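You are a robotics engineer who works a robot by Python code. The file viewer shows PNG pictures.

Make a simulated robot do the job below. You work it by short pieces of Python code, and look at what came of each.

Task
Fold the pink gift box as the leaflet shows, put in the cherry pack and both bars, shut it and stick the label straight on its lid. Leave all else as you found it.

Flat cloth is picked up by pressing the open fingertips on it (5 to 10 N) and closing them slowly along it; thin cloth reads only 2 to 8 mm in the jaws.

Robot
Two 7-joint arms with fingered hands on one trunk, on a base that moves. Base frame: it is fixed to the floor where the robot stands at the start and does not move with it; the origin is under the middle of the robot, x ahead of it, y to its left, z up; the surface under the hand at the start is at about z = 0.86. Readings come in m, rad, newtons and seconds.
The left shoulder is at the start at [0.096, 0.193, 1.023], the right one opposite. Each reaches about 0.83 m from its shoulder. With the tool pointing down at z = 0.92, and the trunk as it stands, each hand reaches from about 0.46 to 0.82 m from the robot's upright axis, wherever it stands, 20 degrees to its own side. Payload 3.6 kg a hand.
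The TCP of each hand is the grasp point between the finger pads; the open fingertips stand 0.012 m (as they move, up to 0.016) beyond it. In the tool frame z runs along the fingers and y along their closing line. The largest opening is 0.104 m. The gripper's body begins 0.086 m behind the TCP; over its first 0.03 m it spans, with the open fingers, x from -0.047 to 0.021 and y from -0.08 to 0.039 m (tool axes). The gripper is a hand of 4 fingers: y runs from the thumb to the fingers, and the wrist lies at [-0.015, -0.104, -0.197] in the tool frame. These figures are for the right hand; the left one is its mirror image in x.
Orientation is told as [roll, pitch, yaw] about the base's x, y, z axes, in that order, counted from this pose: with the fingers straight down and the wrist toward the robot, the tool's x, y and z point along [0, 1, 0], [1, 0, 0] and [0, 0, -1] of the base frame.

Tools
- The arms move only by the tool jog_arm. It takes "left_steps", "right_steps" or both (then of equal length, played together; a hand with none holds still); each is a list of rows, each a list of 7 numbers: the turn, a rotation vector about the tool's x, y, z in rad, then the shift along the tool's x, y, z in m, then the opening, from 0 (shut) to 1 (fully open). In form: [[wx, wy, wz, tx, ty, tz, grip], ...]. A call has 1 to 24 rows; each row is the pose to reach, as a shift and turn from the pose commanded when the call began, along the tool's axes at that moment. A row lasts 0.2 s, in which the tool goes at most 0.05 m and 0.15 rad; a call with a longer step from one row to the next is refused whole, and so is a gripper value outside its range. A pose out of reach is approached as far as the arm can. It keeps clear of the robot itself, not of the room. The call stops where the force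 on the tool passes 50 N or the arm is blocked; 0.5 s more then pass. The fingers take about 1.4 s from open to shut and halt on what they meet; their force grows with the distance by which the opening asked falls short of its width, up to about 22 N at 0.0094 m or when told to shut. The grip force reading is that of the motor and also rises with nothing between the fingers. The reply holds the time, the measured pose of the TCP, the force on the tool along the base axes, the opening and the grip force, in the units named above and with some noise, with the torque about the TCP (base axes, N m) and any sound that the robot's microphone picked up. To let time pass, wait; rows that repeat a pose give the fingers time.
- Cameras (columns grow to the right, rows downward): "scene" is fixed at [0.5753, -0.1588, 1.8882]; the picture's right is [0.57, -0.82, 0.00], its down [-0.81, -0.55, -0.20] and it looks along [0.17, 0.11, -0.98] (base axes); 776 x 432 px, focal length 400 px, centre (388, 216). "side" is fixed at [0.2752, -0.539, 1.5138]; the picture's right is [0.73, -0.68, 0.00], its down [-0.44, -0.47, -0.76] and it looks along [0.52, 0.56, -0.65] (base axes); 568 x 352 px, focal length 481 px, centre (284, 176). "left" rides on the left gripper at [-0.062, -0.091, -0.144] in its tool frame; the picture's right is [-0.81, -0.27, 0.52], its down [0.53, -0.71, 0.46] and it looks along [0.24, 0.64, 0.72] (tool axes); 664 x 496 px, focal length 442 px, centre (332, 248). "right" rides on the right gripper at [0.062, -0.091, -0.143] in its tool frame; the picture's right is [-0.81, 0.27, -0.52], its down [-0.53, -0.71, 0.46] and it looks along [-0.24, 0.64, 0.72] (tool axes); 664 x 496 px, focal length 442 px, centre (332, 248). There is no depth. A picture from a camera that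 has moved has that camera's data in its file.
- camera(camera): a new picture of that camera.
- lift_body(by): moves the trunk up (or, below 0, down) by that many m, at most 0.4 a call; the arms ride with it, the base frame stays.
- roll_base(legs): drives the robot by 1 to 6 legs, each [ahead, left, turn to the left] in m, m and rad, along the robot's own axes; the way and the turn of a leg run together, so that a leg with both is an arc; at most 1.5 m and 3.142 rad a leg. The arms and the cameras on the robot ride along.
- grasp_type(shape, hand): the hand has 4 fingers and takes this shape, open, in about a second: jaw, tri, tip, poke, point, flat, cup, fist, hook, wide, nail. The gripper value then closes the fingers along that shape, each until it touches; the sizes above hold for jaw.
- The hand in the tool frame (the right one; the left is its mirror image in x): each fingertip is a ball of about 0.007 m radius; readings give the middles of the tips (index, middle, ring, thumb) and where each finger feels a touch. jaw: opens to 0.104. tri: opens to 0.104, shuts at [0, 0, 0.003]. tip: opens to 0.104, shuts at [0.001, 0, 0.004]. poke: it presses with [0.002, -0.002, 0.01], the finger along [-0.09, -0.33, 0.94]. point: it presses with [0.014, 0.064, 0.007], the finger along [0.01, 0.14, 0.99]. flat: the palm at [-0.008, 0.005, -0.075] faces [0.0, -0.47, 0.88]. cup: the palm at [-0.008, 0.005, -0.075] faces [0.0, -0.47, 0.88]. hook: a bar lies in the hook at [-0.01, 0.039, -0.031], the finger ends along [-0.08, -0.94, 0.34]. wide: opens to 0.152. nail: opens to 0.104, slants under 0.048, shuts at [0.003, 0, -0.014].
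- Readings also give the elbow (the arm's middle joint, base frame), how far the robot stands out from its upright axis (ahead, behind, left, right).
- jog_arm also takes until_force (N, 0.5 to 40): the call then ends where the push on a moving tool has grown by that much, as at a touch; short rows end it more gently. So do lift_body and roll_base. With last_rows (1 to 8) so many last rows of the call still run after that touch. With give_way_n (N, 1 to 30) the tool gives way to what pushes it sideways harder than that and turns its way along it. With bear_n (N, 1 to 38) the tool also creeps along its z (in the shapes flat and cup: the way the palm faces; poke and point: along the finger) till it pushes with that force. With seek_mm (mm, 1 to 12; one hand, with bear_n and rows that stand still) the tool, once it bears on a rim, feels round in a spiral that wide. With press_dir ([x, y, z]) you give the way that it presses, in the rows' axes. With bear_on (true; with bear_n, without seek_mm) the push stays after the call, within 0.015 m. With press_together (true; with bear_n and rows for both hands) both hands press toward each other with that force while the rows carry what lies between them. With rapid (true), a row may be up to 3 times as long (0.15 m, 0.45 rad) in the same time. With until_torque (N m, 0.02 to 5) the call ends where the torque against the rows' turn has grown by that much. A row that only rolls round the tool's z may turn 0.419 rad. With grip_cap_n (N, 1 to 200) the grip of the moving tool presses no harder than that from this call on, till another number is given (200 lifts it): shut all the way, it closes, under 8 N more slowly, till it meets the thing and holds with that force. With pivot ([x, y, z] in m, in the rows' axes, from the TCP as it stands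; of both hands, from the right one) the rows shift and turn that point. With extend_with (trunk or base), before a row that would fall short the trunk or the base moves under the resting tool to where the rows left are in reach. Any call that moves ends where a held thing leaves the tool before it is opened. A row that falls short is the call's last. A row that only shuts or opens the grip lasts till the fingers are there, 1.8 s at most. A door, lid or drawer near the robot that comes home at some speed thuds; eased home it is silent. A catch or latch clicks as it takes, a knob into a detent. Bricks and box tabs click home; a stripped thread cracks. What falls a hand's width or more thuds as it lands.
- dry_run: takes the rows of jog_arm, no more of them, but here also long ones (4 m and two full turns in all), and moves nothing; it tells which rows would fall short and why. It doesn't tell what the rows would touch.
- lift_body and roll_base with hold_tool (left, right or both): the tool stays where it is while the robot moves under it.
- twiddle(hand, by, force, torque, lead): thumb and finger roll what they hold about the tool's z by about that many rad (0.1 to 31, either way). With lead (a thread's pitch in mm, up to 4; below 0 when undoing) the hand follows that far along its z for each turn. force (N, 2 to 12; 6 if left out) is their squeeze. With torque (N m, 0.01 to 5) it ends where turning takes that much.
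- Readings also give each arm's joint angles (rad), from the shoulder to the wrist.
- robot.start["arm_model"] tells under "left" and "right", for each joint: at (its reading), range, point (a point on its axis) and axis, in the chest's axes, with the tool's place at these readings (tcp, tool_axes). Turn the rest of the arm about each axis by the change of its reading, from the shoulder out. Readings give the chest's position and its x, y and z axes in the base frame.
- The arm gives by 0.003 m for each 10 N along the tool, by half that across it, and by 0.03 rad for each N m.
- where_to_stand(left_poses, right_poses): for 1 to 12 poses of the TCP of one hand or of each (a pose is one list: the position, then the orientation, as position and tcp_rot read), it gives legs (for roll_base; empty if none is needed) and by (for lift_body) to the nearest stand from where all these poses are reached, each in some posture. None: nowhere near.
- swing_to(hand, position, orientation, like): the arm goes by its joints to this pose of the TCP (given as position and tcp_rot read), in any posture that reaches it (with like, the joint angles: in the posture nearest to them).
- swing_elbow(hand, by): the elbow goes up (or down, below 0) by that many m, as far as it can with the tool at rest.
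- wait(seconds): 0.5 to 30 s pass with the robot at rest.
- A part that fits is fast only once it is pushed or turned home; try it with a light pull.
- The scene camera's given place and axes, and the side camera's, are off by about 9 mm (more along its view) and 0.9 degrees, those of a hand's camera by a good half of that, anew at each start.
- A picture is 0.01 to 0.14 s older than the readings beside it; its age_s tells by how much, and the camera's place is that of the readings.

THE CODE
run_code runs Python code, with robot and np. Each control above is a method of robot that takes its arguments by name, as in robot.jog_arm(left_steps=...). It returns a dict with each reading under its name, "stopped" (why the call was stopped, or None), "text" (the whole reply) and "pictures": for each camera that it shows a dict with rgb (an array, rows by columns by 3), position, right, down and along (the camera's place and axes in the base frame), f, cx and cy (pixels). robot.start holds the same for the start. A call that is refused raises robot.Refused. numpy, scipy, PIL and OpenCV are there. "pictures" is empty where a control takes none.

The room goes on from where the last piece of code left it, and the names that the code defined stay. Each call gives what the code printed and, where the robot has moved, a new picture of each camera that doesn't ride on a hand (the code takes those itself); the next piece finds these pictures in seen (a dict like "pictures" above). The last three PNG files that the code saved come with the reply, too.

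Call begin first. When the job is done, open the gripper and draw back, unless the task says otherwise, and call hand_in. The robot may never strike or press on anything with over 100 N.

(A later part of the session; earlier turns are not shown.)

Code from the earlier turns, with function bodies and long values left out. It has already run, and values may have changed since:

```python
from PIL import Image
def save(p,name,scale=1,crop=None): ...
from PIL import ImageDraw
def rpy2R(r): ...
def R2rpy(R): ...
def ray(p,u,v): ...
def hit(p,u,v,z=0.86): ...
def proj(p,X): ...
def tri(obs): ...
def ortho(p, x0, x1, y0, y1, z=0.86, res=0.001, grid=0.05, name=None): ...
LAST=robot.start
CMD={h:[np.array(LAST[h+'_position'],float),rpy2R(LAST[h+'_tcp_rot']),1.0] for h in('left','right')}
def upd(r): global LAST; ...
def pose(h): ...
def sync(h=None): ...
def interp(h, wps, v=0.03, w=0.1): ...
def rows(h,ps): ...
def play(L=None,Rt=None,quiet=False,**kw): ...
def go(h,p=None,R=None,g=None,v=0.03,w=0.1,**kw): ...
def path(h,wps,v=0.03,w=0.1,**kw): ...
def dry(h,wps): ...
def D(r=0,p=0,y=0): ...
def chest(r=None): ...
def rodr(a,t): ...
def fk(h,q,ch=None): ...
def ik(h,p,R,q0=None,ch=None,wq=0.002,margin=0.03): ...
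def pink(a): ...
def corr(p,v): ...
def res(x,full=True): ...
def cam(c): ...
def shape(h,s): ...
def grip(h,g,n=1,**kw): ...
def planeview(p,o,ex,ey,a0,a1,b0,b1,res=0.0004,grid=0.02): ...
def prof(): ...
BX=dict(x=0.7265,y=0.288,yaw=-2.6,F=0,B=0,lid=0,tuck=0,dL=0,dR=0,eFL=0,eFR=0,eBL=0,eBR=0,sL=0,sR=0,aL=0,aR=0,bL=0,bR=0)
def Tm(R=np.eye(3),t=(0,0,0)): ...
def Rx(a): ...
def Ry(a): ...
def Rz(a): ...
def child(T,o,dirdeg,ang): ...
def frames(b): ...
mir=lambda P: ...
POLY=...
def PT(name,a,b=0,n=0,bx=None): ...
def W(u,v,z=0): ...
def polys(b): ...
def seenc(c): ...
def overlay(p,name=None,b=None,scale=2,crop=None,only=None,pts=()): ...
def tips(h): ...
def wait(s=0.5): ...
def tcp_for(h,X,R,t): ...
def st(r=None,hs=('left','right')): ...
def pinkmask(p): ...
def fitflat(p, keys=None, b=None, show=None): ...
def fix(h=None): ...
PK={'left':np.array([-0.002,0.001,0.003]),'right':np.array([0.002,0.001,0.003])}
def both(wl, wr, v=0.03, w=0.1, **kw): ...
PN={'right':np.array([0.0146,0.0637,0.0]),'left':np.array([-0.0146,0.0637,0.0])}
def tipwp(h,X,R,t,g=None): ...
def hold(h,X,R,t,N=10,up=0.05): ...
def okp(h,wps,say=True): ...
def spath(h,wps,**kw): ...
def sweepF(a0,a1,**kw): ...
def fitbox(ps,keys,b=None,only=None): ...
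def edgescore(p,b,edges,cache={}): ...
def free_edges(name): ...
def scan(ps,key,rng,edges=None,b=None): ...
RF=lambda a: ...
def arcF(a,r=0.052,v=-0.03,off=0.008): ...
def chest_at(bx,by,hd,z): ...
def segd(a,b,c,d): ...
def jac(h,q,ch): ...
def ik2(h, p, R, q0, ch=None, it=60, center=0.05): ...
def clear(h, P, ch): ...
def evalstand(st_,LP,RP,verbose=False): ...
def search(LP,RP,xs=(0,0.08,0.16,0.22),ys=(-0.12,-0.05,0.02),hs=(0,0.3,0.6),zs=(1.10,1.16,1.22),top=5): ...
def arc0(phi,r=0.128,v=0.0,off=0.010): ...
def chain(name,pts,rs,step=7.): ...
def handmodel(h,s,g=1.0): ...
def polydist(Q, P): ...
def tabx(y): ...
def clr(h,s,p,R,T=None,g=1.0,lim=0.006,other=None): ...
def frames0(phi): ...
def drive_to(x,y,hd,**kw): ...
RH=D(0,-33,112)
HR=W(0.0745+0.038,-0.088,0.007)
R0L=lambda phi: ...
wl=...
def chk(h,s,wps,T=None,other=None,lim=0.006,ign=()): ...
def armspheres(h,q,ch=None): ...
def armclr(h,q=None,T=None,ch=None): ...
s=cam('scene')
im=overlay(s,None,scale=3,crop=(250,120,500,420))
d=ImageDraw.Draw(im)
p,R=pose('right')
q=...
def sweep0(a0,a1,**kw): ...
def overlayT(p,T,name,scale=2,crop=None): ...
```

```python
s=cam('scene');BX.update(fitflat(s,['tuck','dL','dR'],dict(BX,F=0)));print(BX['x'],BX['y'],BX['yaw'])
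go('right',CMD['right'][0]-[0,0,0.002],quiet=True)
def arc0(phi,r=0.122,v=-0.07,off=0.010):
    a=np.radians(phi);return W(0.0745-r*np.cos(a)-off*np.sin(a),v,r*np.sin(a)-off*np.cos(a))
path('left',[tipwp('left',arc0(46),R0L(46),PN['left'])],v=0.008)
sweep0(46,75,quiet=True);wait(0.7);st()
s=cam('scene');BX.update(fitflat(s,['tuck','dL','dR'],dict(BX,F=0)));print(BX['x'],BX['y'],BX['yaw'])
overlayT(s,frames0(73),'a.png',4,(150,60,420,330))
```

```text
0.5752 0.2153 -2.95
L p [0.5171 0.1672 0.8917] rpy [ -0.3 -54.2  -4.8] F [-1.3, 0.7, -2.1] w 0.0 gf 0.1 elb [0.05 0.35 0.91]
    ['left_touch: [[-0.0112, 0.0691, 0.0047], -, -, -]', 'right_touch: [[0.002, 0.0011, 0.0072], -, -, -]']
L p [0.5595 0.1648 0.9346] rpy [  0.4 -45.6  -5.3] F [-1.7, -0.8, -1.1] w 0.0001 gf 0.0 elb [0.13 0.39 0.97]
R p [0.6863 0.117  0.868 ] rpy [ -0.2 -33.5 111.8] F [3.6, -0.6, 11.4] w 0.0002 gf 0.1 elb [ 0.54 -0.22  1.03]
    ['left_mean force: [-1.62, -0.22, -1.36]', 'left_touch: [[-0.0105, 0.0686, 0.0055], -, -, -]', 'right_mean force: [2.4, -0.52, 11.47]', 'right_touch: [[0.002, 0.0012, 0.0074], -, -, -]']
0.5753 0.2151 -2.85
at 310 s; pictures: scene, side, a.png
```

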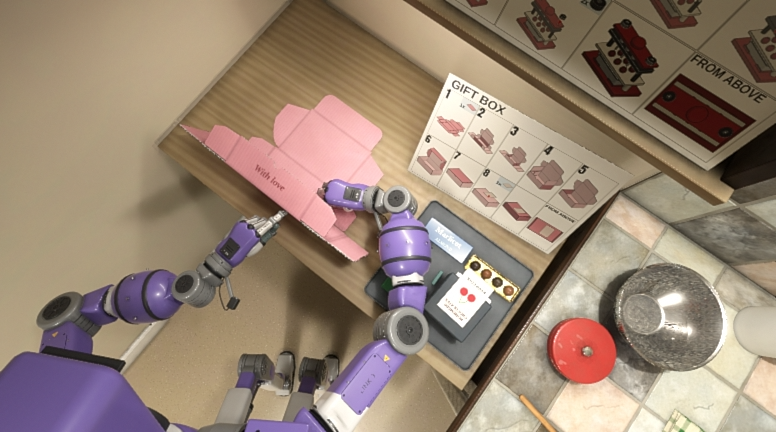

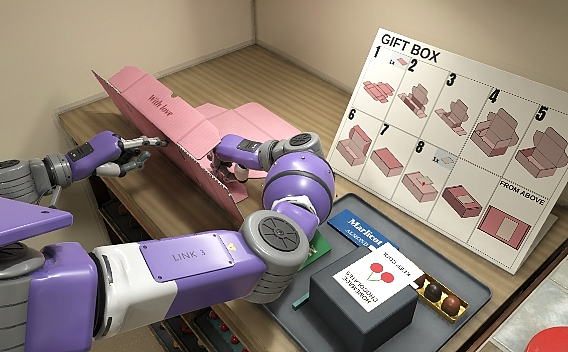

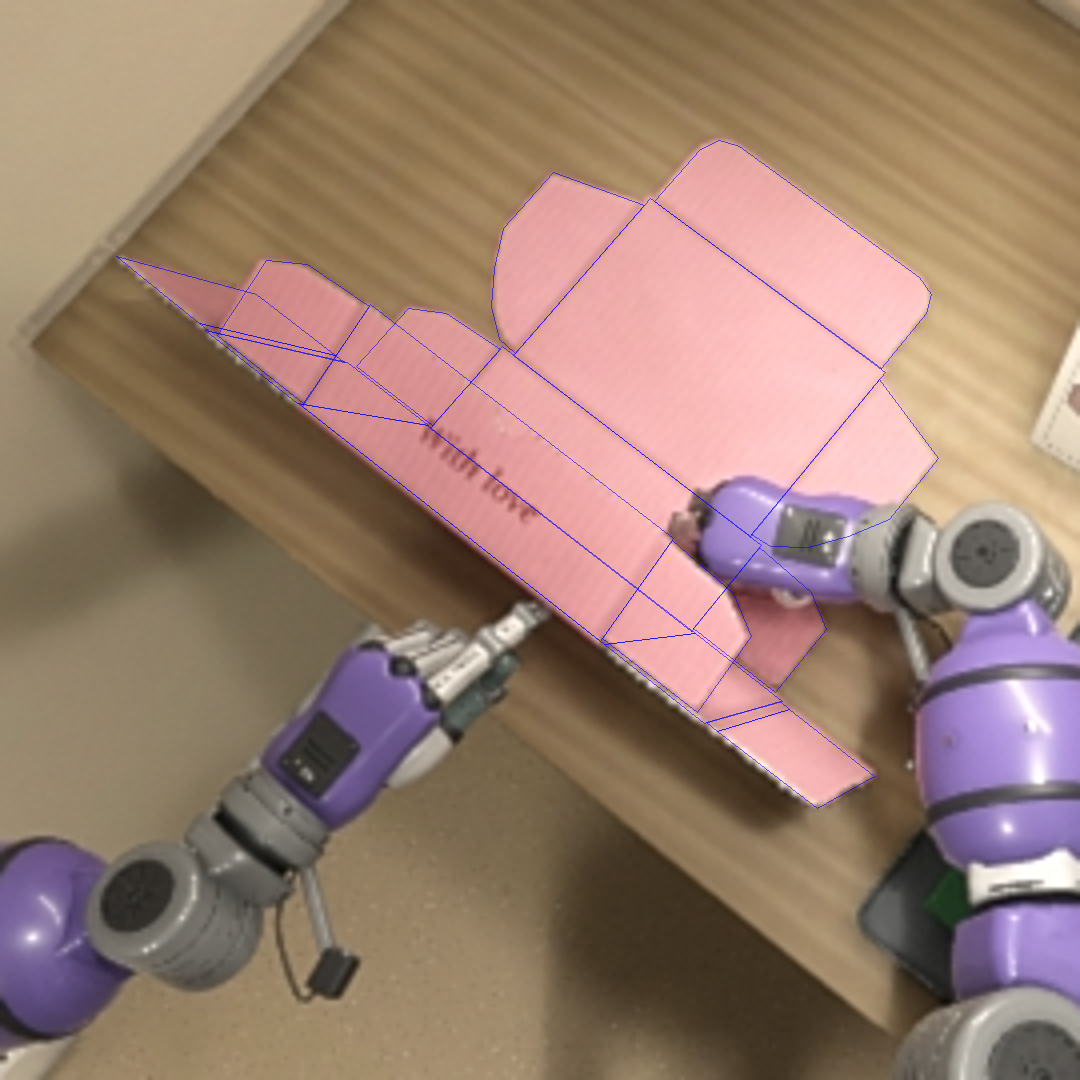

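```python
p,R=pose('right')
for phi in(95,100,105,110): print(phi,{k:v for k,v in clr('right','poke',p,R,frames0(phi)).items() if 'idxT' not in k},armclr('right',T=frames0(phi)))
def behind(th,r,v,off=0.0085): return PT('B',r,v,-off,dict(BX,B=th))
def bestR(h,s,X,t,b,yaws,pits,rolls=(0,),ign=('idxT',),g=1.0,other=None,top=3):
    out=[];T=frames(b) if 'floor' not in b else b
    for y in yaws:
        for pt in pits:
            for ro in rolls:
                R=D(ro,pt,y);c=clr(h,s,tcp_for(h,X,R,t),R,T,g,0.02,other);c={k:v for k,v in c.items() if not any(i in k for i in ign)}
                out.append((min(c.values()) if c else 20,(ro,pt,y),min(c,key=c.get) if c else ''))
    out.sort(key=lambda o:-o[0]);return out[:top]
for th in(62,80,100,120,136):
    print(th,bestR('right','point',behind(th,0.062,-0.09),PN['right'],dict(BX,B=th),(80,95,110),(-55,-45,-30,-15),(-20,0,20),ign=('idxT','B:idx')))
    print('   ',bestR('right','poke',behind(th,0.062,-0.09),PK['right'],dict(BX,B=th),(80,95,110),(-55,-45,-30,-15),(-20,0,20),ign=('idxT','B:idx')))
```

```text
95 {'eBR:th': 5, 'eBR:th2': 3, 'table:th2': 6} ('bR', 21)
100 {'eBR:th': 5, 'eBR:th2': 3, 'table:th2': 6} ('bR', 16)
105 {'eBR:th': 5, 'eBR:th2': 3, 'table:th2': 6} ('bR', 9)
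110 {'floor:palmT': 2, 'floor:idx': 0, 'eBR:th': 5, 'eBR:th2': 3, 'eFR:flange': 1, 'sR:palmT': 1, 'sR:idx': 1, 'bR:cam': -1, 'table:th2': 6} ('bR', 1)
62 [(4, (20, -30, 110), 'lid:idx'), (2, (20, -45, 95), 'table:wrist'), (2, (20, -30, 95), 'lid:idx')]
    [(-2, (20, -55, 110), 'lid:idx'), (-6, (20, -45, 110), 'lid:idx'), (-7, (-20, -30, 80), 'dR:ring2')]
80 [(10, (20, -45, 110), 'lid:idx'), (9, (20, -30, 110), 'lid:idx'), (7, (20, -45, 95), 'lid:idx')]
    [(5, (20, -55, 110), 'lid:idx'), (3, (20, -45, 110), 'lid:idx'), (2, (20, -55, 95), 'lid:idx')]
100 [(13, (20, -45, 110), 'table:wrist'), (13, (20, -30, 110), 'lid:idx'), (12, (20, -15, 110), 'lid:idx')]
    [(11, (20, -55, 110), 'lid:idx'), (10, (20, -45, 110), 'lid:idx'), (8, (20, -45, 95), 'lid:idx')]
120 [(16, (20, -30, 110), 'lid:idx'), (16, (20, -15, 110), 'lid:idx'), (12, (0, -15, 110), 'lid:idx')]
    [(15, (20, -45, 110), 'lid:idx'), (14, (20, -30, 110), 'lid:idx'), (13, (20, -15, 95), 'lid:idx')]
136 [(19, (20, -15, 110), 'lid:idx'), (15, (0, -15, 110), 'lid:idx'), (10, (20, -15, 95), 'eBR:th2')]
    [(17, (20, -15, 95), 'lid:idx'), (17, (20, -30, 110), 'lid:idx'), (16, (20, -15, 110), 'lid:idx')]
at 310 s; pictures: none, as the robot has not moved
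```

```python
for a0,a1 in((75,95),(95,107)):
    sweep0(a0,a1,quiet=True);wait(0.7);st()
s=cam('scene');overlayT(s,frames0(105),'a.png',3.5,(150,60,420,330))
sweep0(107,52,quiet=True);wait(0.7);st()
s=cam('scene');d_=cam('side')
def scan0(ps,rng):
    sc=[]
    for a in rng:
        T=frames0(a);old=globals()['frames'];globals()['frames']=lambda b:T
        try: sc.append(sum(edgescore(p,BX,free_edges('F')+free_edges('bL')+free_edges('bR')) for p in ps))
        finally: globals()['frames']=old
    return rng[int(np.argmax(sc))]
BX.update(fitflat(s,['tuck','dL','dR'],dict(BX,F=0)));print(BX['x'],BX['y'],BX['yaw'])
phi=scan0([s,d_],np.arange(45,85,1.));print(phi)
overlayT(s,frames0(phi),'b.png',3.5,(150,60,420,330))
```

```text
L p [0.5939 0.1622 0.9452] rpy [ -0.1 -40.5  -5. ] F [-1.4, -1.1, 1.8] w 0.0001 gf 0.1 elb [0.27 0.35 1.24]
R p [0.686  0.1172 0.8679] rpy [ -0.3 -33.5 111.8] F [2.6, -0.5, 10.3] w 0.0002 gf 0.1 elb [ 0.54 -0.22  1.03]
    ['left_mean force: [-1.31, 0.45, 0.29]', 'left_touch: [[-0.0108, 0.0704, 0.0049], -, -, -]', 'right_mean force: [1.84, -0.59, 11.01]', 'right_touch: [[0.0024, 0.0006, 0.0074], -, -, -]']
!! off by [-0.025   0.0036  0.0015]
L p [0.5972 0.1628 0.9454] rpy [  0.1 -40.1  -5.7] F [-1.3, 0.4, 0.7] w 0.096 gf 0.0 elb [0.29 0.32 1.27]
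    ['left_touch: [[-0.0099, 0.0681, 0.0063], -, -, -]', 'left hand out of reach, approached as far as the arm can: row 1 (row 1: joint 3, 5 at its end (1 is at the shoulder); short by 0.005 m and 0.017 rad)', 'right_touch: [[0.0021, 0.0008, 0.0072], -, -, -]']
L p [0.597  0.1632 0.9457] rpy [  0.2 -40.1  -5.7] F [-1.6, -0.5, -0.2] w 0.096 gf 0.1 elb [0.29 0.32 1.27]
R p [0.6849 0.1165 0.869 ] rpy [ -0.3 -33.5 111.9] F [1.5, -0.9, 10.8] w 0.0002 gf 0.2 elb [ 0.54 -0.22  1.03]
    ['left_mean force: [-1.38, -0.29, -0.84]', 'left_touch: [[-0.0104, 0.0674, 0.0051], -, -, -]', 'right_mean force: [1.62, -0.64, 11.07]', 'right_touch: [[0.0029, 0.0006, 0.0066], -, -, -]']
!! off by [ 0.0716 -0.0002  0.0432]
L p [0.5975 0.1633 0.9444] rpy [ -0.2 -39.8  -5.6] F [-0.5, -0.3, -0.1] w 0.0 gf 0.2 elb [0.29 0.32 1.27]
    ['left_touch: [[-0.011, 0.0686, 0.0054], -, -, -]', 'left hand out of reach, approached as far as the arm can: row 1 (row 1: joint 3, 5 at its end (1 is at the shoulder); short by 0.017 m and 0.052 rad)', 'right_touch: [[0.0021, -0.0005, 0.007], -, -, -]']
L p [0.5983 0.1622 0.9429] rpy [ -0.2 -39.6  -5.7] F [-2.5, -1.2, 0.3] w 0.0962 gf 0.1 elb [0.29 0.32 1.27]
R p [0.6845 0.1183 0.8679] rpy [ -0.3 -33.5 111.9] F [0.9, 1.0, 11.5] w 0.0002 gf 0.0 elb [ 0.54 -0.22  1.03]
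    ['left_mean force: [-0.82, 0.42, -0.41]', 'left_touch: [[-0.0104, 0.069, 0.0049], -, -, -]', 'right_mean force: [0.96, 0.73, 11.36]', 'right_touch: [[0.0017, 0.0004, 0.0074], -, -, -]']
0.5749 0.2154 -2.87
63.0
at 316 s; pictures: scene, side, a.png, b.png
```

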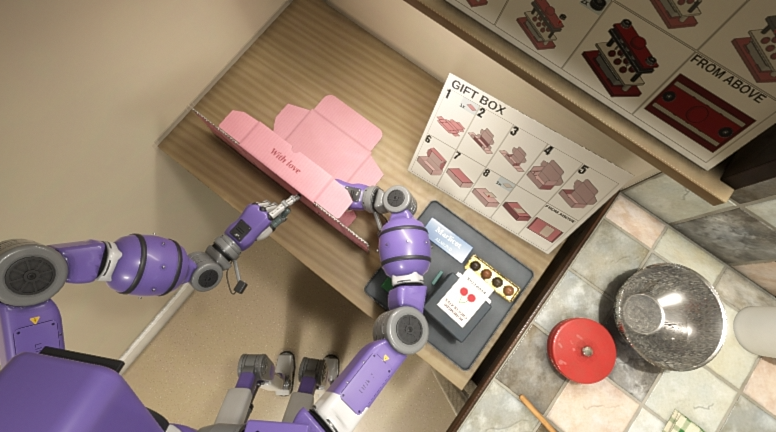

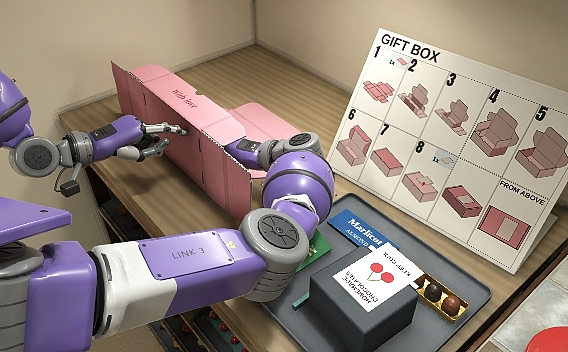

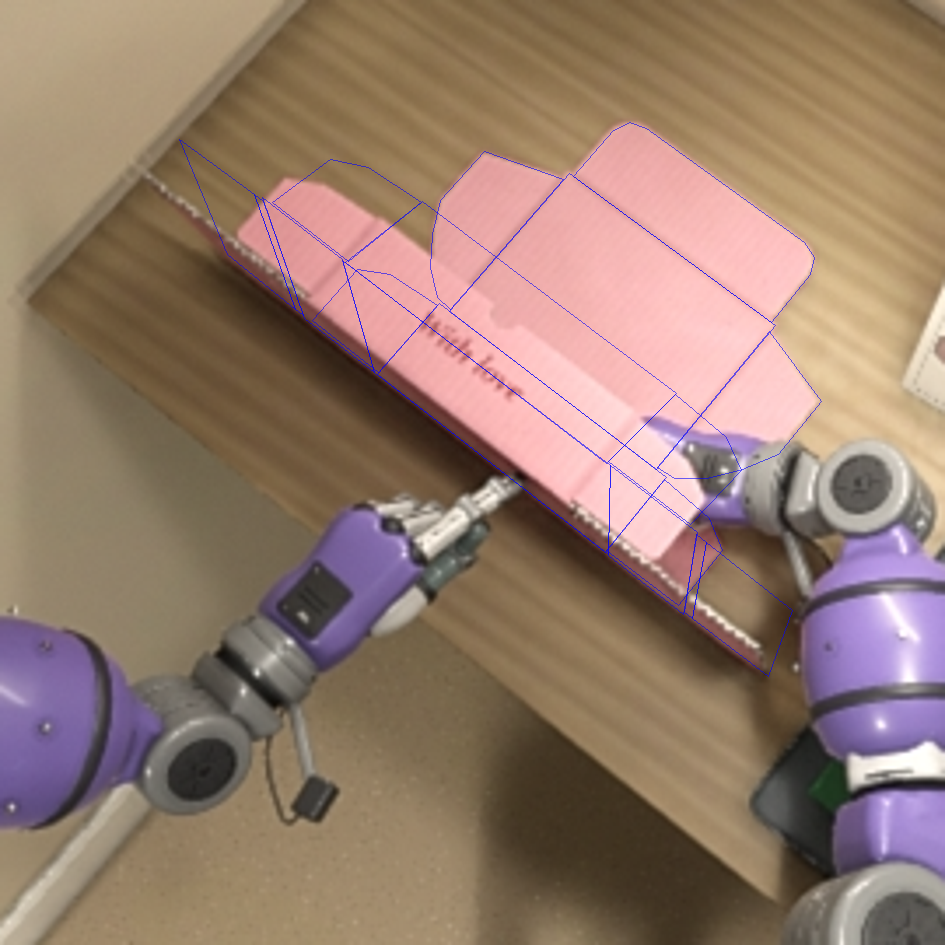

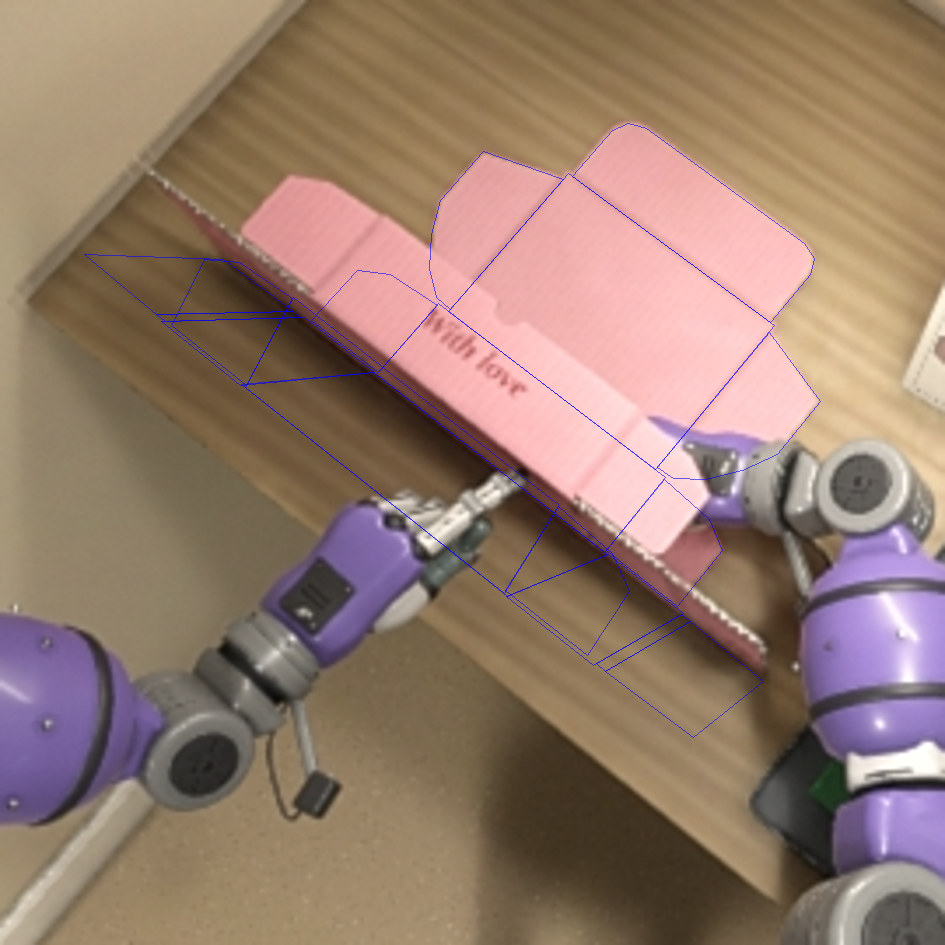

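```python
print(LAST['left_joint angles'])
r=upd(robot.swing_elbow(hand='left',by=-0.3));wait(0.5);sync('left');st();print(LAST['left_joint angles'])
class Halt(Exception): pass
_play=play
def play(L=None,Rt=None,quiet=False,**kw):
    n=max(len(L or []),len(Rt or []))
    if L: L=list(L)+[L[-1]]*(n-len(L))
    if Rt: Rt=list(Rt)+[Rt[-1]]*(n-len(Rt))
    for i in range(0,n,24):
        a={}
        if L: a['left_steps']=rows('left',L[i:i+24])
        if Rt: a['right_steps']=rows('right',Rt[i:i+24])
        r=upd(robot.jog_arm(**a,**kw));bad=False
        for h,P in(('left',L),('right',Rt)):
            if not P: continue
            e=P[i:i+24][-1];CMD[h]=[e[0].copy(),e[1].copy(),e[2]]
            if r['stopped'] or 'bear_n' in kw or 'give_way_n' in kw: sync(h)
            if 'out of reach' in r['text'] and not r['stopped'] and np.linalg.norm(pose(h)[0]-e[0])>0.004: sync(h);bad=True
        if r['stopped'] and 'until_force' not in kw and 'until_torque' not in kw: bad=True
        if bad: st(r);raise Halt('move cut short')
        if r['stopped']: break
    if not quiet: st(r,[h for h,P in(('left',L),('right',Rt)) if P])
    return r
R0L=lambda phi:D(0,-40,-5)
if okp('left',[tipwp('left',arc0(a),R0L(a),PN['left']) for a in(107,80,52)]):
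    sweep0(93,107,quiet=True);wait(0.7);st()
    s=cam('scene');overlayT(s,frames0(105),'a.png',3.5,(150,60,420,330))
    sweep0(107,52,quiet=True);wait(0.7);st()
    s=cam('scene');d_=cam('side')
    BX.update(fitflat(s,['tuck','dL','dR'],dict(BX,F=0)));print(BX['x'],BX['y'],BX['yaw'])
    phi=scan0([s,d_],np.arange(45,85,1.));print(phi)
    overlayT(s,frames0(phi),'b.png',3.5,(150,60,420,330))
```

```text
[2.527, 0.136, -2.557, 2.028, 2.848, 1.04, -0.543]
L p [0.5983 0.1626 0.9429] rpy [ -0.2 -39.6  -5.6] F [-1.1, 0.7, -0.2] w 0.0002 gf 0.0 elb [0.29 0.33 1.26]
R p [0.6846 0.118  0.8677] rpy [ -0.2 -33.5 111.8] F [1.3, 0.0, 11.2] w 0.0002 gf 0.1 elb [ 0.54 -0.22  1.03]
    ['left_mean force: [-1.05, 0.22, -0.11]', 'left_touch: [[-0.0116, 0.0689, 0.0051], -, -, -]', 'right_mean force: [1.41, -0.27, 11.07]', 'right_touch: [[0.0022, 0.0005, 0.0068], -, -, -]']
[2.524, 0.164, -2.529, 2.035, 2.855, 1.028, -0.579]
DRY left hand would fall short: row 1 (row 1: joint 3, 5 at its end (1 is at the shoulder); short by 0.01 m and 0.017 rad; another posture of the arm reaches the last pose; with extend_with the robot looks for a place from which the rows are in reach)
at 317 s; pictures: scene, side
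```

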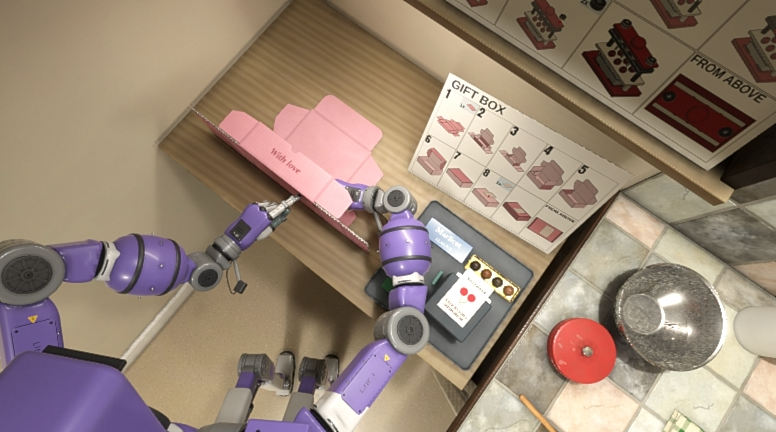

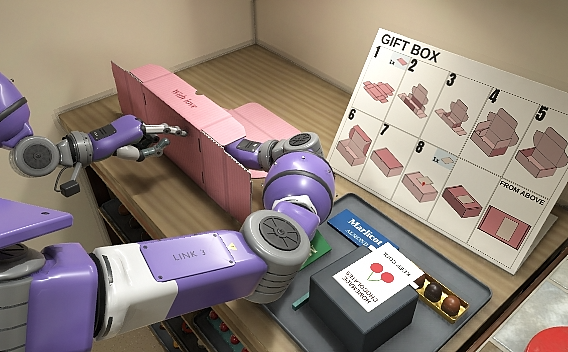

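```python
for phi_ in(85,55):
  for pit in(-40,-55):
    for yaw in(-25,-5,15,30):
        for ro in (0,):
            print(phi_,pit,yaw,okp('left',[tipwp('left',arc0(phi_),D(ro,pit,yaw),PN['left'])],False))
```

```text
85 -40 -25 True
85 -40 -5 True
85 -40 15 False
85 -40 30 False
85 -55 -25 True
85 -55 -5 True
85 -55 15 False
85 -55 30 False
55 -40 -25 True
55 -40 -5 True
55 -40 15 False
55 -40 30 False
55 -55 -25 True
55 -55 -5 True
55 -55 15 False
55 -55 30 False
at 317 s; pictures: scene, side
```

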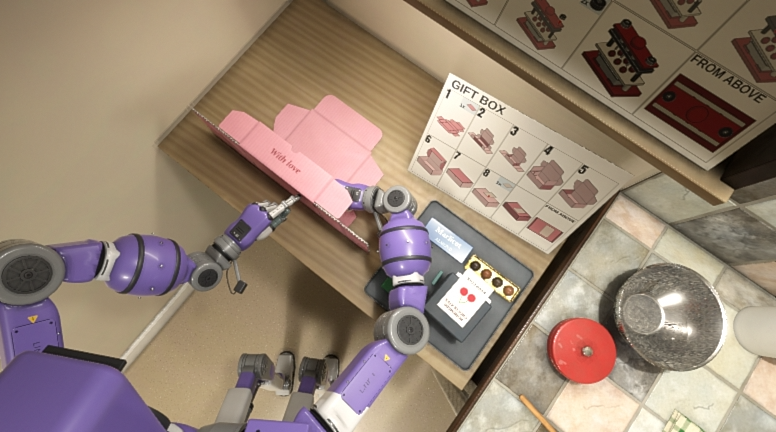

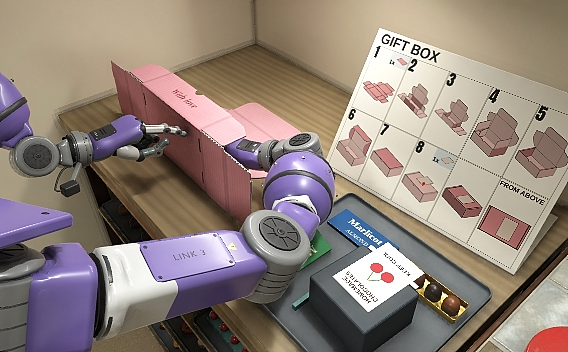

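```python
R0L=lambda phi:D(0,-45,-28)
wl=[tipwp('left',arc0(a),R0L(a),PN['left']) for a in(92,107,80,52)]
if okp('left',wl):
    path('left',wl[:1],w=0.06)
    sweep0(93,107,quiet=True);wait(0.7);st()
    s=cam('scene');overlayT(s,frames0(105),'a.png',3.5,(150,60,420,330))
    sweep0(107,52,quiet=True);wait(0.7);st()
    s=cam('scene');d_=cam('side')
    BX.update(fitflat(s,['tuck','dL','dR'],dict(BX,F=0)));print(BX['x'],BX['y'],BX['yaw'])
    phi=scan0([s,d_],np.arange(45,85,1.));print(phi,LAST['left_joint angles'])
    overlayT(s,frames0(phi),'b.png',3.5,(150,60,420,330))
```

```text
L p [0.6061 0.1776 0.9396] rpy [  0.2 -45.  -27.7] F [-1.3, -0.9, 0.4] w 0.0961 gf 0.1 elb [0.22 0.42 1.17]
    ['left_touch: [[-0.0097, 0.0694, 0.0061], -, -, -]', 'right_touch: [[0.0019, 0.0007, 0.0071], -, -, -]']
L p [0.6378 0.176  0.9393] rpy [  0.2 -45.1 -27.8] F [-0.9, 0.1, 0.3] w 0.0 gf 0.0 elb [0.23 0.41 1.15]
R p [0.6844 0.1179 0.8678] rpy [ -0.3 -33.5 111.9] F [0.6, -0.9, 11.2] w 0.0002 gf 0.0 elb [ 0.54 -0.22  1.03]
    ['left_mean force: [-1.12, -0.73, 0.02]', 'left_touch: [[-0.0106, 0.0698, 0.0042], -, -, -]', 'right_mean force: [0.9, -0.03, 11.48]', 'right_touch: [[0.0017, 0.0009, 0.007], -, -, -]']
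L p [0.5291 0.1804 0.9081] rpy [  0.1 -45.  -27.7] F [0.4, 0.3, 0.3] w 0.0 gf 0.1 elb [0.16 0.44 1.13]
R p [0.6842 0.1181 0.8678] rpy [ -0.2 -33.4 112. ] F [0.4, -0.3, 11.5] w 0.0002 gf 0.0 elb [ 0.54 -0.22  1.03]
    ['left_mean force: [-0.2, 0.06, -0.14]', 'right_mean force: [-0.13, -0.36, 11.25]', 'right_touch: [[0.001, 0.0012, 0.007], -, -, -]']
0.5748 0.2153 -2.95
75.0 [2.058, 0.754, -2.185, 1.998, 1.936, 0.508, -0.565]
at 325 s; pictures: scene, side, a.png, b.png
```

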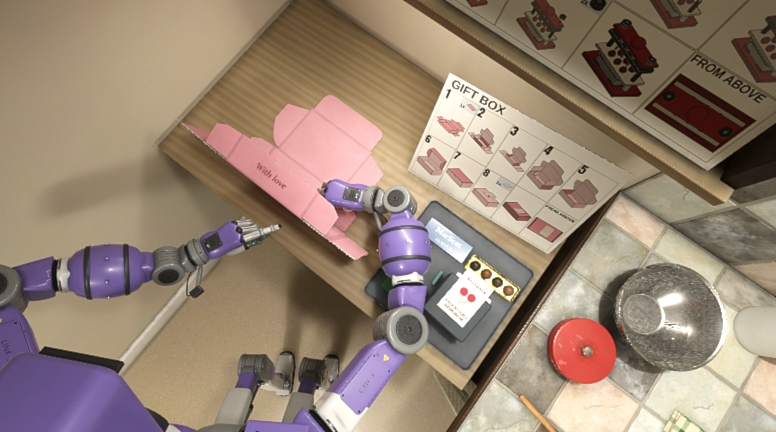

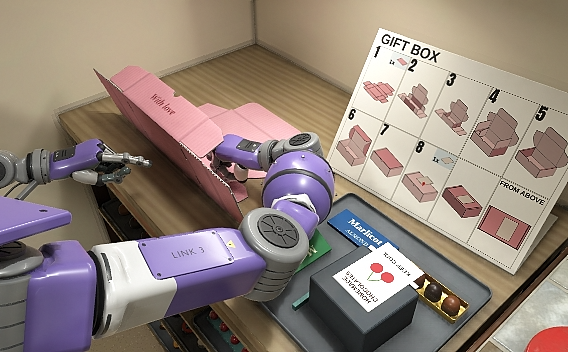

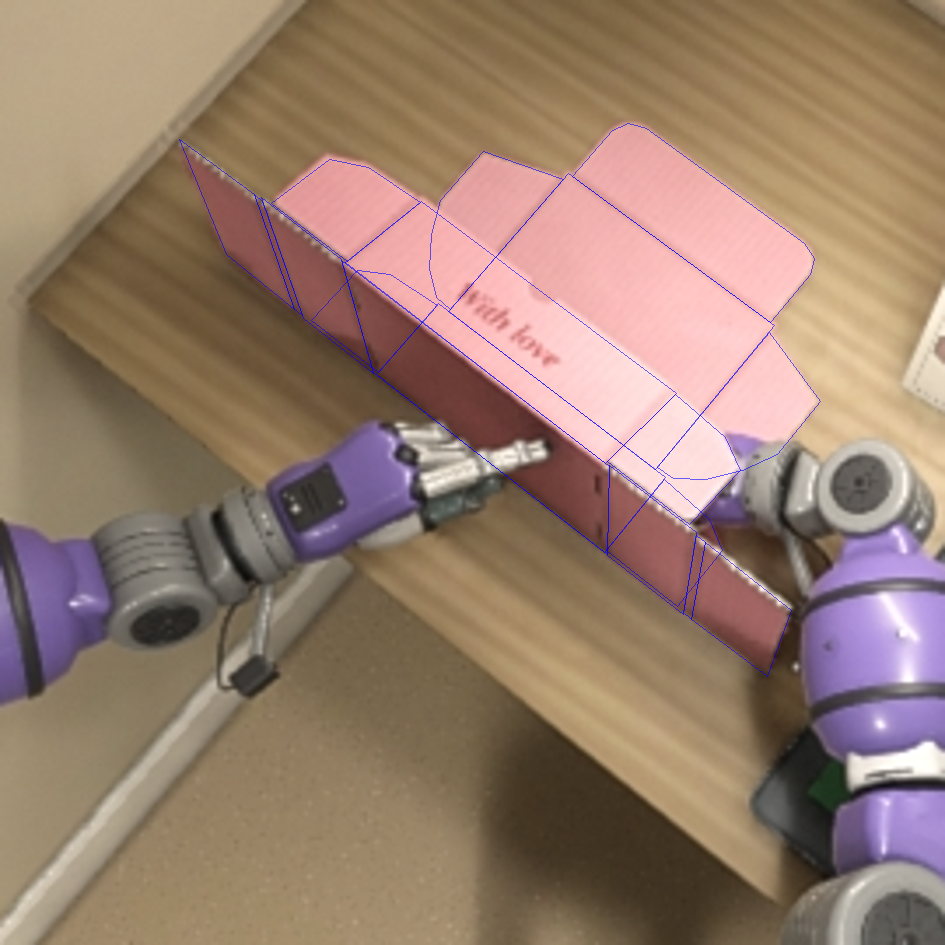

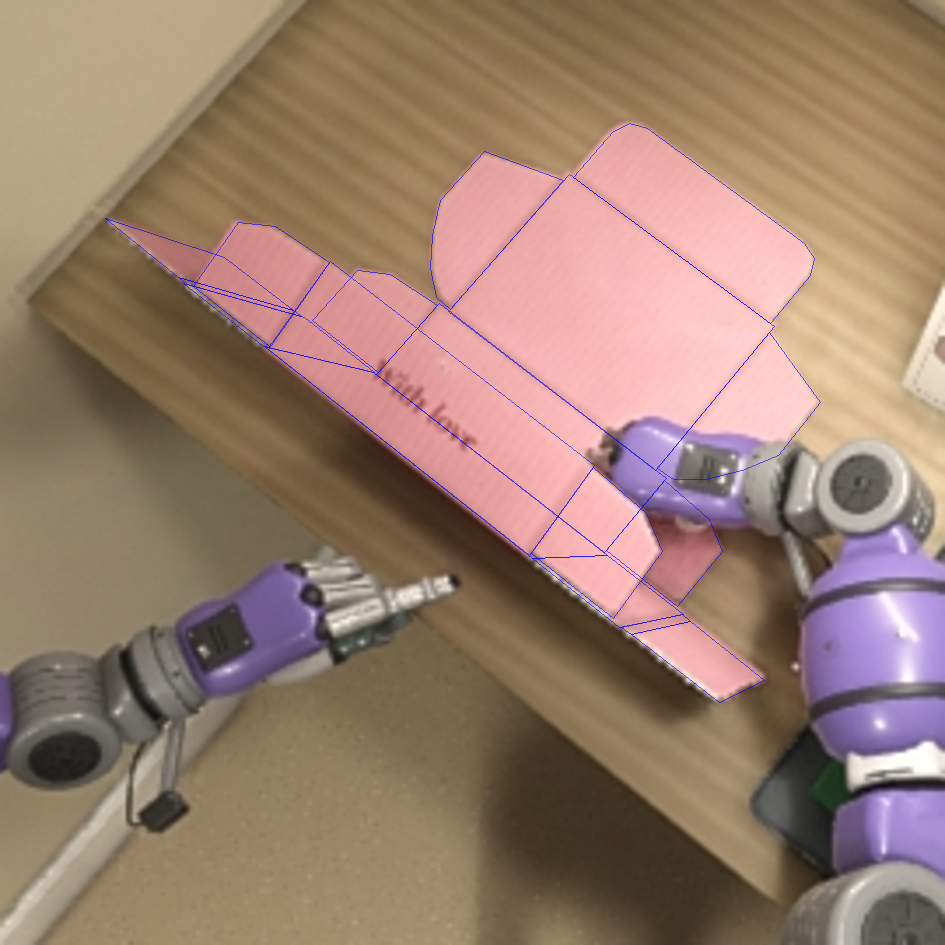

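```python
T125=frames0(124);out=[]
for r_,v_ in((0.062,-0.100),(0.066,-0.09)):
  for s_,t_ in(('poke',PK['right']),('point',PN['right'])):
    for y in(110,120,130):
        for pt in(-45,-35,-25,-10,0):
            for ro in(0,):
                for lean in (0,15,30):
                    R=Ry(lean)@D(ro,pt,y);X=W(0.0745+r_,v_,0.008);p=tcp_for('right',X,R,t_)
                    c={k:v for k,v in clr('right',s_,p,R,T125,lim=0.02).items() if 'idxT' not in k and not(k.split(':')[0] in('B','lid','table','eBR','dR') and (k.endswith('idx') or v>1))}
                    q,err,mg,P=ik2('right',p,R,LAST['right_joint angles'],it=25)
                    out.append((min(list(c.values())+[armclr('right',q,T125)[1]]),r_,s_,y,pt,lean,round(err,3),round(mg,2),min(c,key=c.get) if c else '',armclr('right',q,T125)))
out=[o for o in out if o[6]<0.004];out.sort(key=lambda o:-o[0])
for o in out[:10]: print(o)
```

```text
(-3, 0.062, 'poke', 110, -45, 0, np.float64(0.0), np.float64(0.2), 'eFR:palm', ('bR', 7))
(-4, 0.062, 'point', 110, -25, 0, np.float64(0.0), np.float64(0.17), 'table:th2', ('bR', 21))
(-4, 0.066, 'point', 110, -25, 0, np.float64(0.0), np.float64(0.01), 'table:th2', ('bR', 10))
(-6, 0.066, 'poke', 110, -45, 0, np.float64(0.0), np.float64(0.07), 'eFR:palm2', ('bR', -4))
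(-13, 0.062, 'poke', 110, -35, 0, np.float64(0.0), np.float64(0.41), 'eFR:palm', ('bR', -1))
(-15, 0.066, 'poke', 110, -35, 0, np.float64(0.0), np.float64(0.34), 'eFR:palm', ('bR', -11))
(-15, 0.066, 'point', 110, 0, 0, np.float64(0.0), np.float64(0.5), 'F:palmT', ('bR', 40))
(-16, 0.062, 'point', 110, -10, 0, np.float64(0.0), np.float64(0.46), 'eFR:palm', ('bR', 28))
(-16, 0.062, 'point', 120, 0, 0, np.float64(0.0), np.float64(0.22), 'eFR:palm2', ('bR', 37))
(-16, 0.066, 'poke', 110, 0, 0, np.float64(0.0), np.float64(0.63), 'F:palm', ('bR', 37))
at 325 s; pictures: none, as the robot has not moved
```

```python
RH=D(0,-41,113);HR=W(0.0745+0.061,-0.102,0.007);pH=tcp_for('right',HR,RH,PK['right'])
for phi_ in(75,110,124): print({k:v for k,v in clr('right','poke',pH,RH,frames0(phi_)).items() if 'idxT' not in k})
go('right',CMD['right'][0]+[0,0,0.018],quiet=True);fix('right')
print(okp('right',[(pH+[0,0,0.01],RH),(pH-[0,0,0.008],RH)]))
hold('right',HR,RH,PK['right'],N=28,up=0.012)
print(armclr('right',T=frames0(124)),LAST['right_joint angles'])
s=cam('scene');BX.update(fitflat(s,['tuck','dL','dR'],dict(BX,F=0)));print(BX['x'],BX['y'],BX['yaw'])
```

```text
{'eBR:th': 4, 'eBR:th2': 1, 'table:th': 6, 'table:th2': 4}
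{'eBR:th': 4, 'eBR:th2': 1, 'table:th': 6, 'table:th2': 4}
{'F:palmT': 4, 'eBR:th': 4, 'eBR:th2': 1, 'eFR:palm': -7, 'eFR:palm2': -6, 'eFR:palmT': 0, 'sR:palmT': 1, 'sR:idx': 1, 'table:th': 6, 'table:th2': 4}
True
R p [0.7069 0.1032 0.8684] rpy [ -0.1 -41.4 113.2] F [0.8, -0.9, 9.9] w 0.0002 gf 0.1 elb [ 0.54 -0.17  1.02]
    ['right_touch: [[0.0019, -0.0003, 0.0074], -, -, -]']
('bR', 3) [1.548, 0.557, -0.941, 0.525, 2.449, -1.501, -1.792]
0.5746 0.2153 -2.97
at 331 s; pictures: scene, side
```

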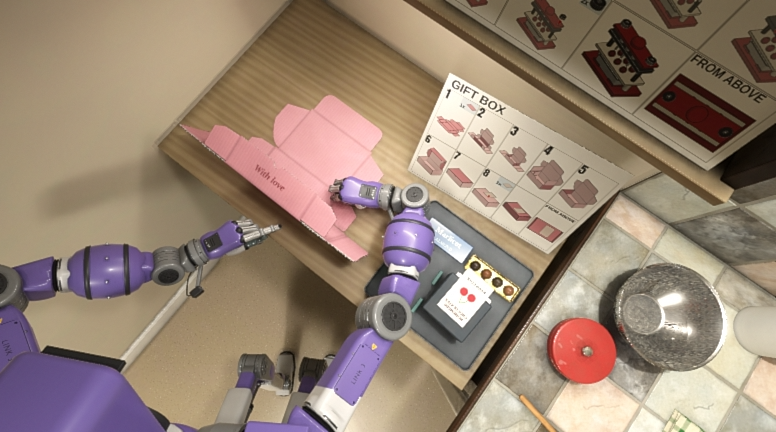

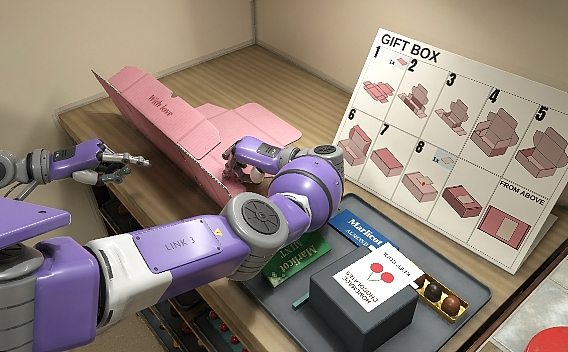

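```python
go('right',CMD['right'][0]-[0,0,0.002],quiet=True)
def arc0(phi,r=0.125,v=-0.075,off=0.010):
    a=np.radians(phi);return W(0.0745-r*np.cos(a)-off*np.sin(a),v,r*np.sin(a)-off*np.cos(a))
R0L=lambda phi:D(0,-45,-32)
wl=[tipwp('left',arc0(a),R0L(a),PN['left']) for a in(70,100,127,100,60)]
print(clr('left','point',*wl[2][:2],frames0(127),other=('right','poke',*pose('right'))))
if okp('left',wl):
    sweep0(52,110,quiet=True)
    for a0,a1 in((110,118),(118,125)):
        sweep0(a0,a1,quiet=True);wait(0.7);st()
        s=cam('scene');b2=fitflat(s,['tuck','dL'],dict(BX,F=0));phi=scan0([s,cam('side')],np.arange(105,135,1.));print(b2,phi)
    overlayT(s,frames0(phi),'a.png',3.5,(150,60,420,330));overlayT(cam('right'),frames0(phi),'b.png',1.5)
```

```text
{'floor:idxT': 1}
L p [0.6624 0.1716 0.9331] rpy [  0.3 -45.2 -31.9] F [0.3, -0.2, -0.1] w 0.0 gf 0.1 elb [0.25 0.39 1.14]
R p [0.7059 0.1046 0.8701] rpy [ -0.2 -41.8 113.3] F [-1.7, 0.4, 16.9] w 0.0002 gf 0.0 elb [ 0.54 -0.17  1.03]
    ['left_mean force: [-1.14, 0.26, 0.21]', 'left_touch: [[-0.0105, 0.0687, 0.0046], -, -, -]', 'right_mean force: [0.3, 1.2, 16.12]', 'right_touch: [[0.003, -0.0033, 0.0057], -, -, -]']
{'x': np.float64(0.5738), 'y': np.float64(0.219), 'yaw': np.float64(-3.36)} 116.0
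L p [0.6754 0.1702 0.926 ] rpy [  0.5 -45.3 -32.1] F [-2.7, -1.9, 0.1] w 0.0004 gf 0.1 elb [0.26 0.38 1.13]
R p [0.7063 0.1041 0.8698] rpy [  0.  -41.8 113.2] F [-0.4, -0.1, 15.6] w 0.0002 gf 0.1 elb [ 0.54 -0.17  1.03]
    ['left_mean force: [-2.14, -0.38, 0.99]', 'left_touch: [[-0.0093, 0.0688, 0.0052], -, -, -]', 'right_mean force: [0.43, 0.12, 15.55]', 'right_touch: [[0.0025, -0.0011, 0.0075], -, -, -]']
{'x': np.float64(0.5742), 'y': np.float64(0.2195), 'yaw': np.float64(-3.46)} 121.0
at 338 s; pictures: scene, side, a.png, b.png
```

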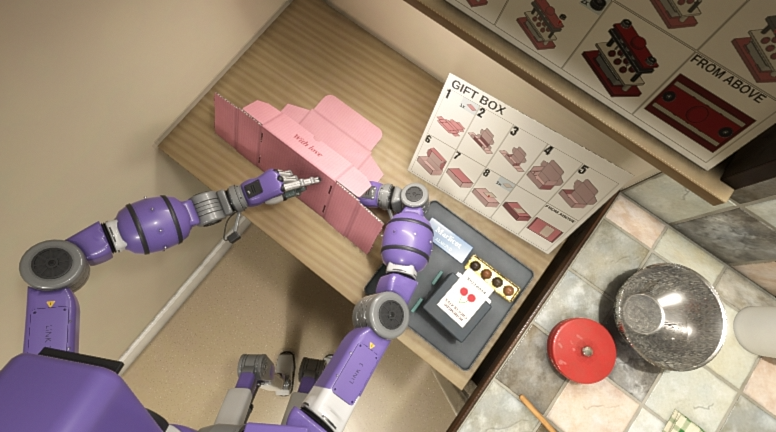

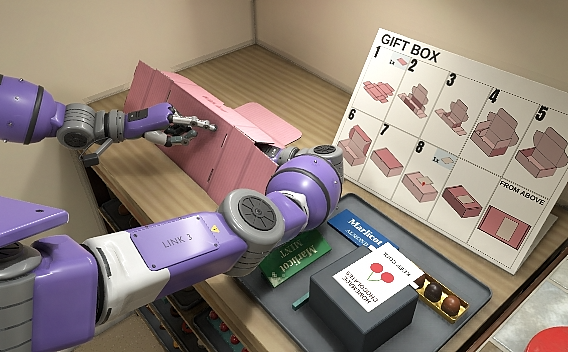

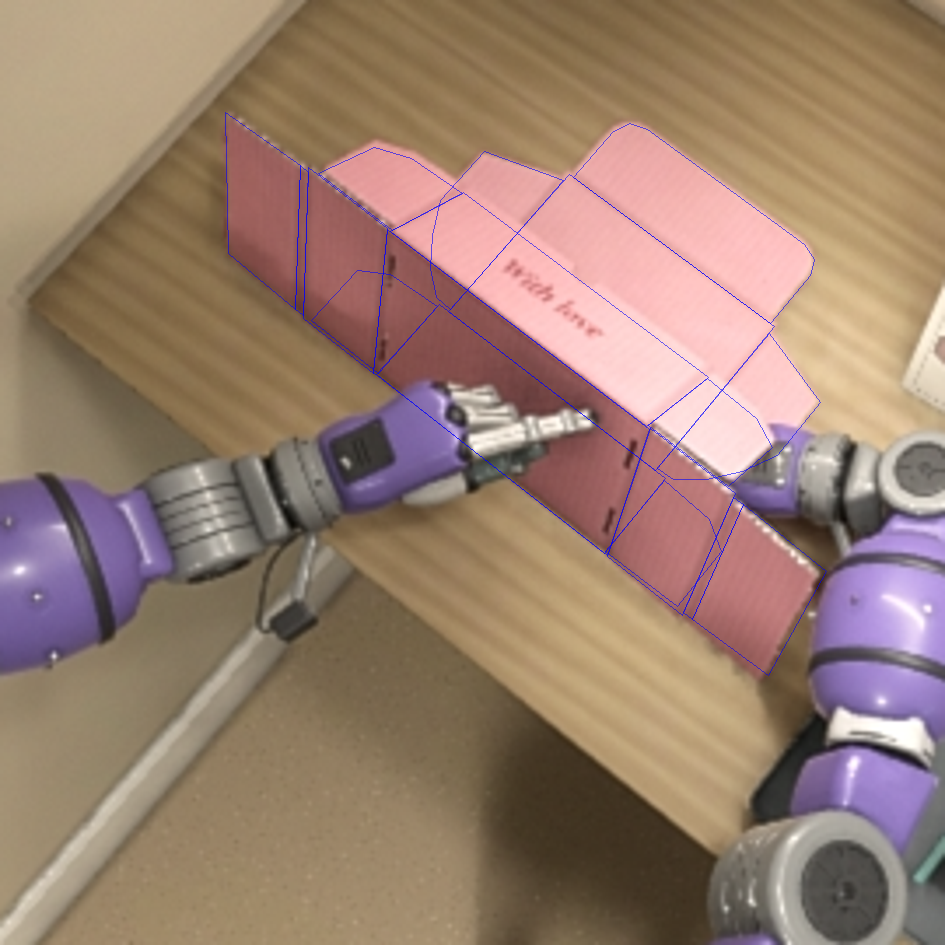

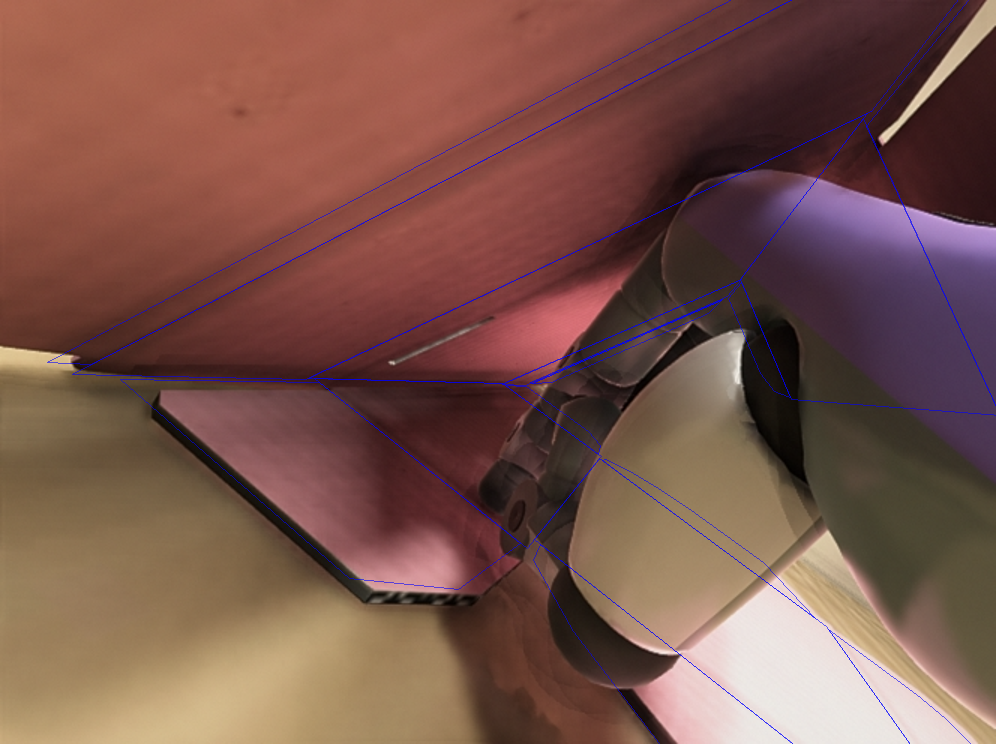

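```python
sweep0(125,128.5,quiet=True);wait(0.7);st()
print(scan0([cam('scene'),cam('side')],np.arange(105,135,0.5)))
sweep0(128,70,quiet=True);wait(0.7);st()
s=cam('scene');d_=cam('side');b2=fitflat(s,['tuck','dL'],dict(BX,F=0));print(b2)
phi=scan0([s,d_],np.arange(75,105,0.5));print(phi)
overlayT(s,frames0(phi),'a.png',3.5,(150,60,420,330));overlayT(d_,frames0(phi),'b.png',3.5,(60,30,330,260))
```

```text
L p [0.6821 0.1697 0.9241] rpy [  0.5 -45.6 -32.3] F [-4.0, -2.2, 1.3] w 0.0961 gf 0.1 elb [0.27 0.37 1.13]
R p [0.7054 0.1051 0.8693] rpy [  0.3 -42.  113. ] F [3.5, 1.1, 14.1] w 0.0002 gf 0.0 elb [ 0.54 -0.16  1.03]
    ['left_mean force: [-4.45, -0.94, 1.62]', 'left_touch: [[-0.0119, 0.0689, 0.0049], -, -, -]', 'right_mean force: [3.86, 1.28, 14.51]', 'right_touch: [[0.0033, 0.0012, 0.0084], -, -, -]']
132.5
L p [0.5598 0.176  0.9343] rpy [  0.2 -45.  -31.8] F [0.0, 0.4, 0.0] w 0.0 gf 0.0 elb [0.17 0.44 1.14]
R p [0.7049 0.1058 0.8699] rpy [ -0.2 -41.7 113.4] F [-0.4, 1.1, 16.0] w 0.0002 gf 0.0 elb [ 0.54 -0.17  1.03]
    ['left_mean force: [0.44, -0.1, 0.02]', 'right_mean force: [-0.69, 0.86, 16.27]', 'right_touch: [[0.0021, -0.0027, 0.0073], -, -, -]']
{'x': np.float64(0.5791), 'y': np.float64(0.2235), 'yaw': np.float64(-5.46)}
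99.0
at 344 s; pictures: scene, side, a.png, b.png
```

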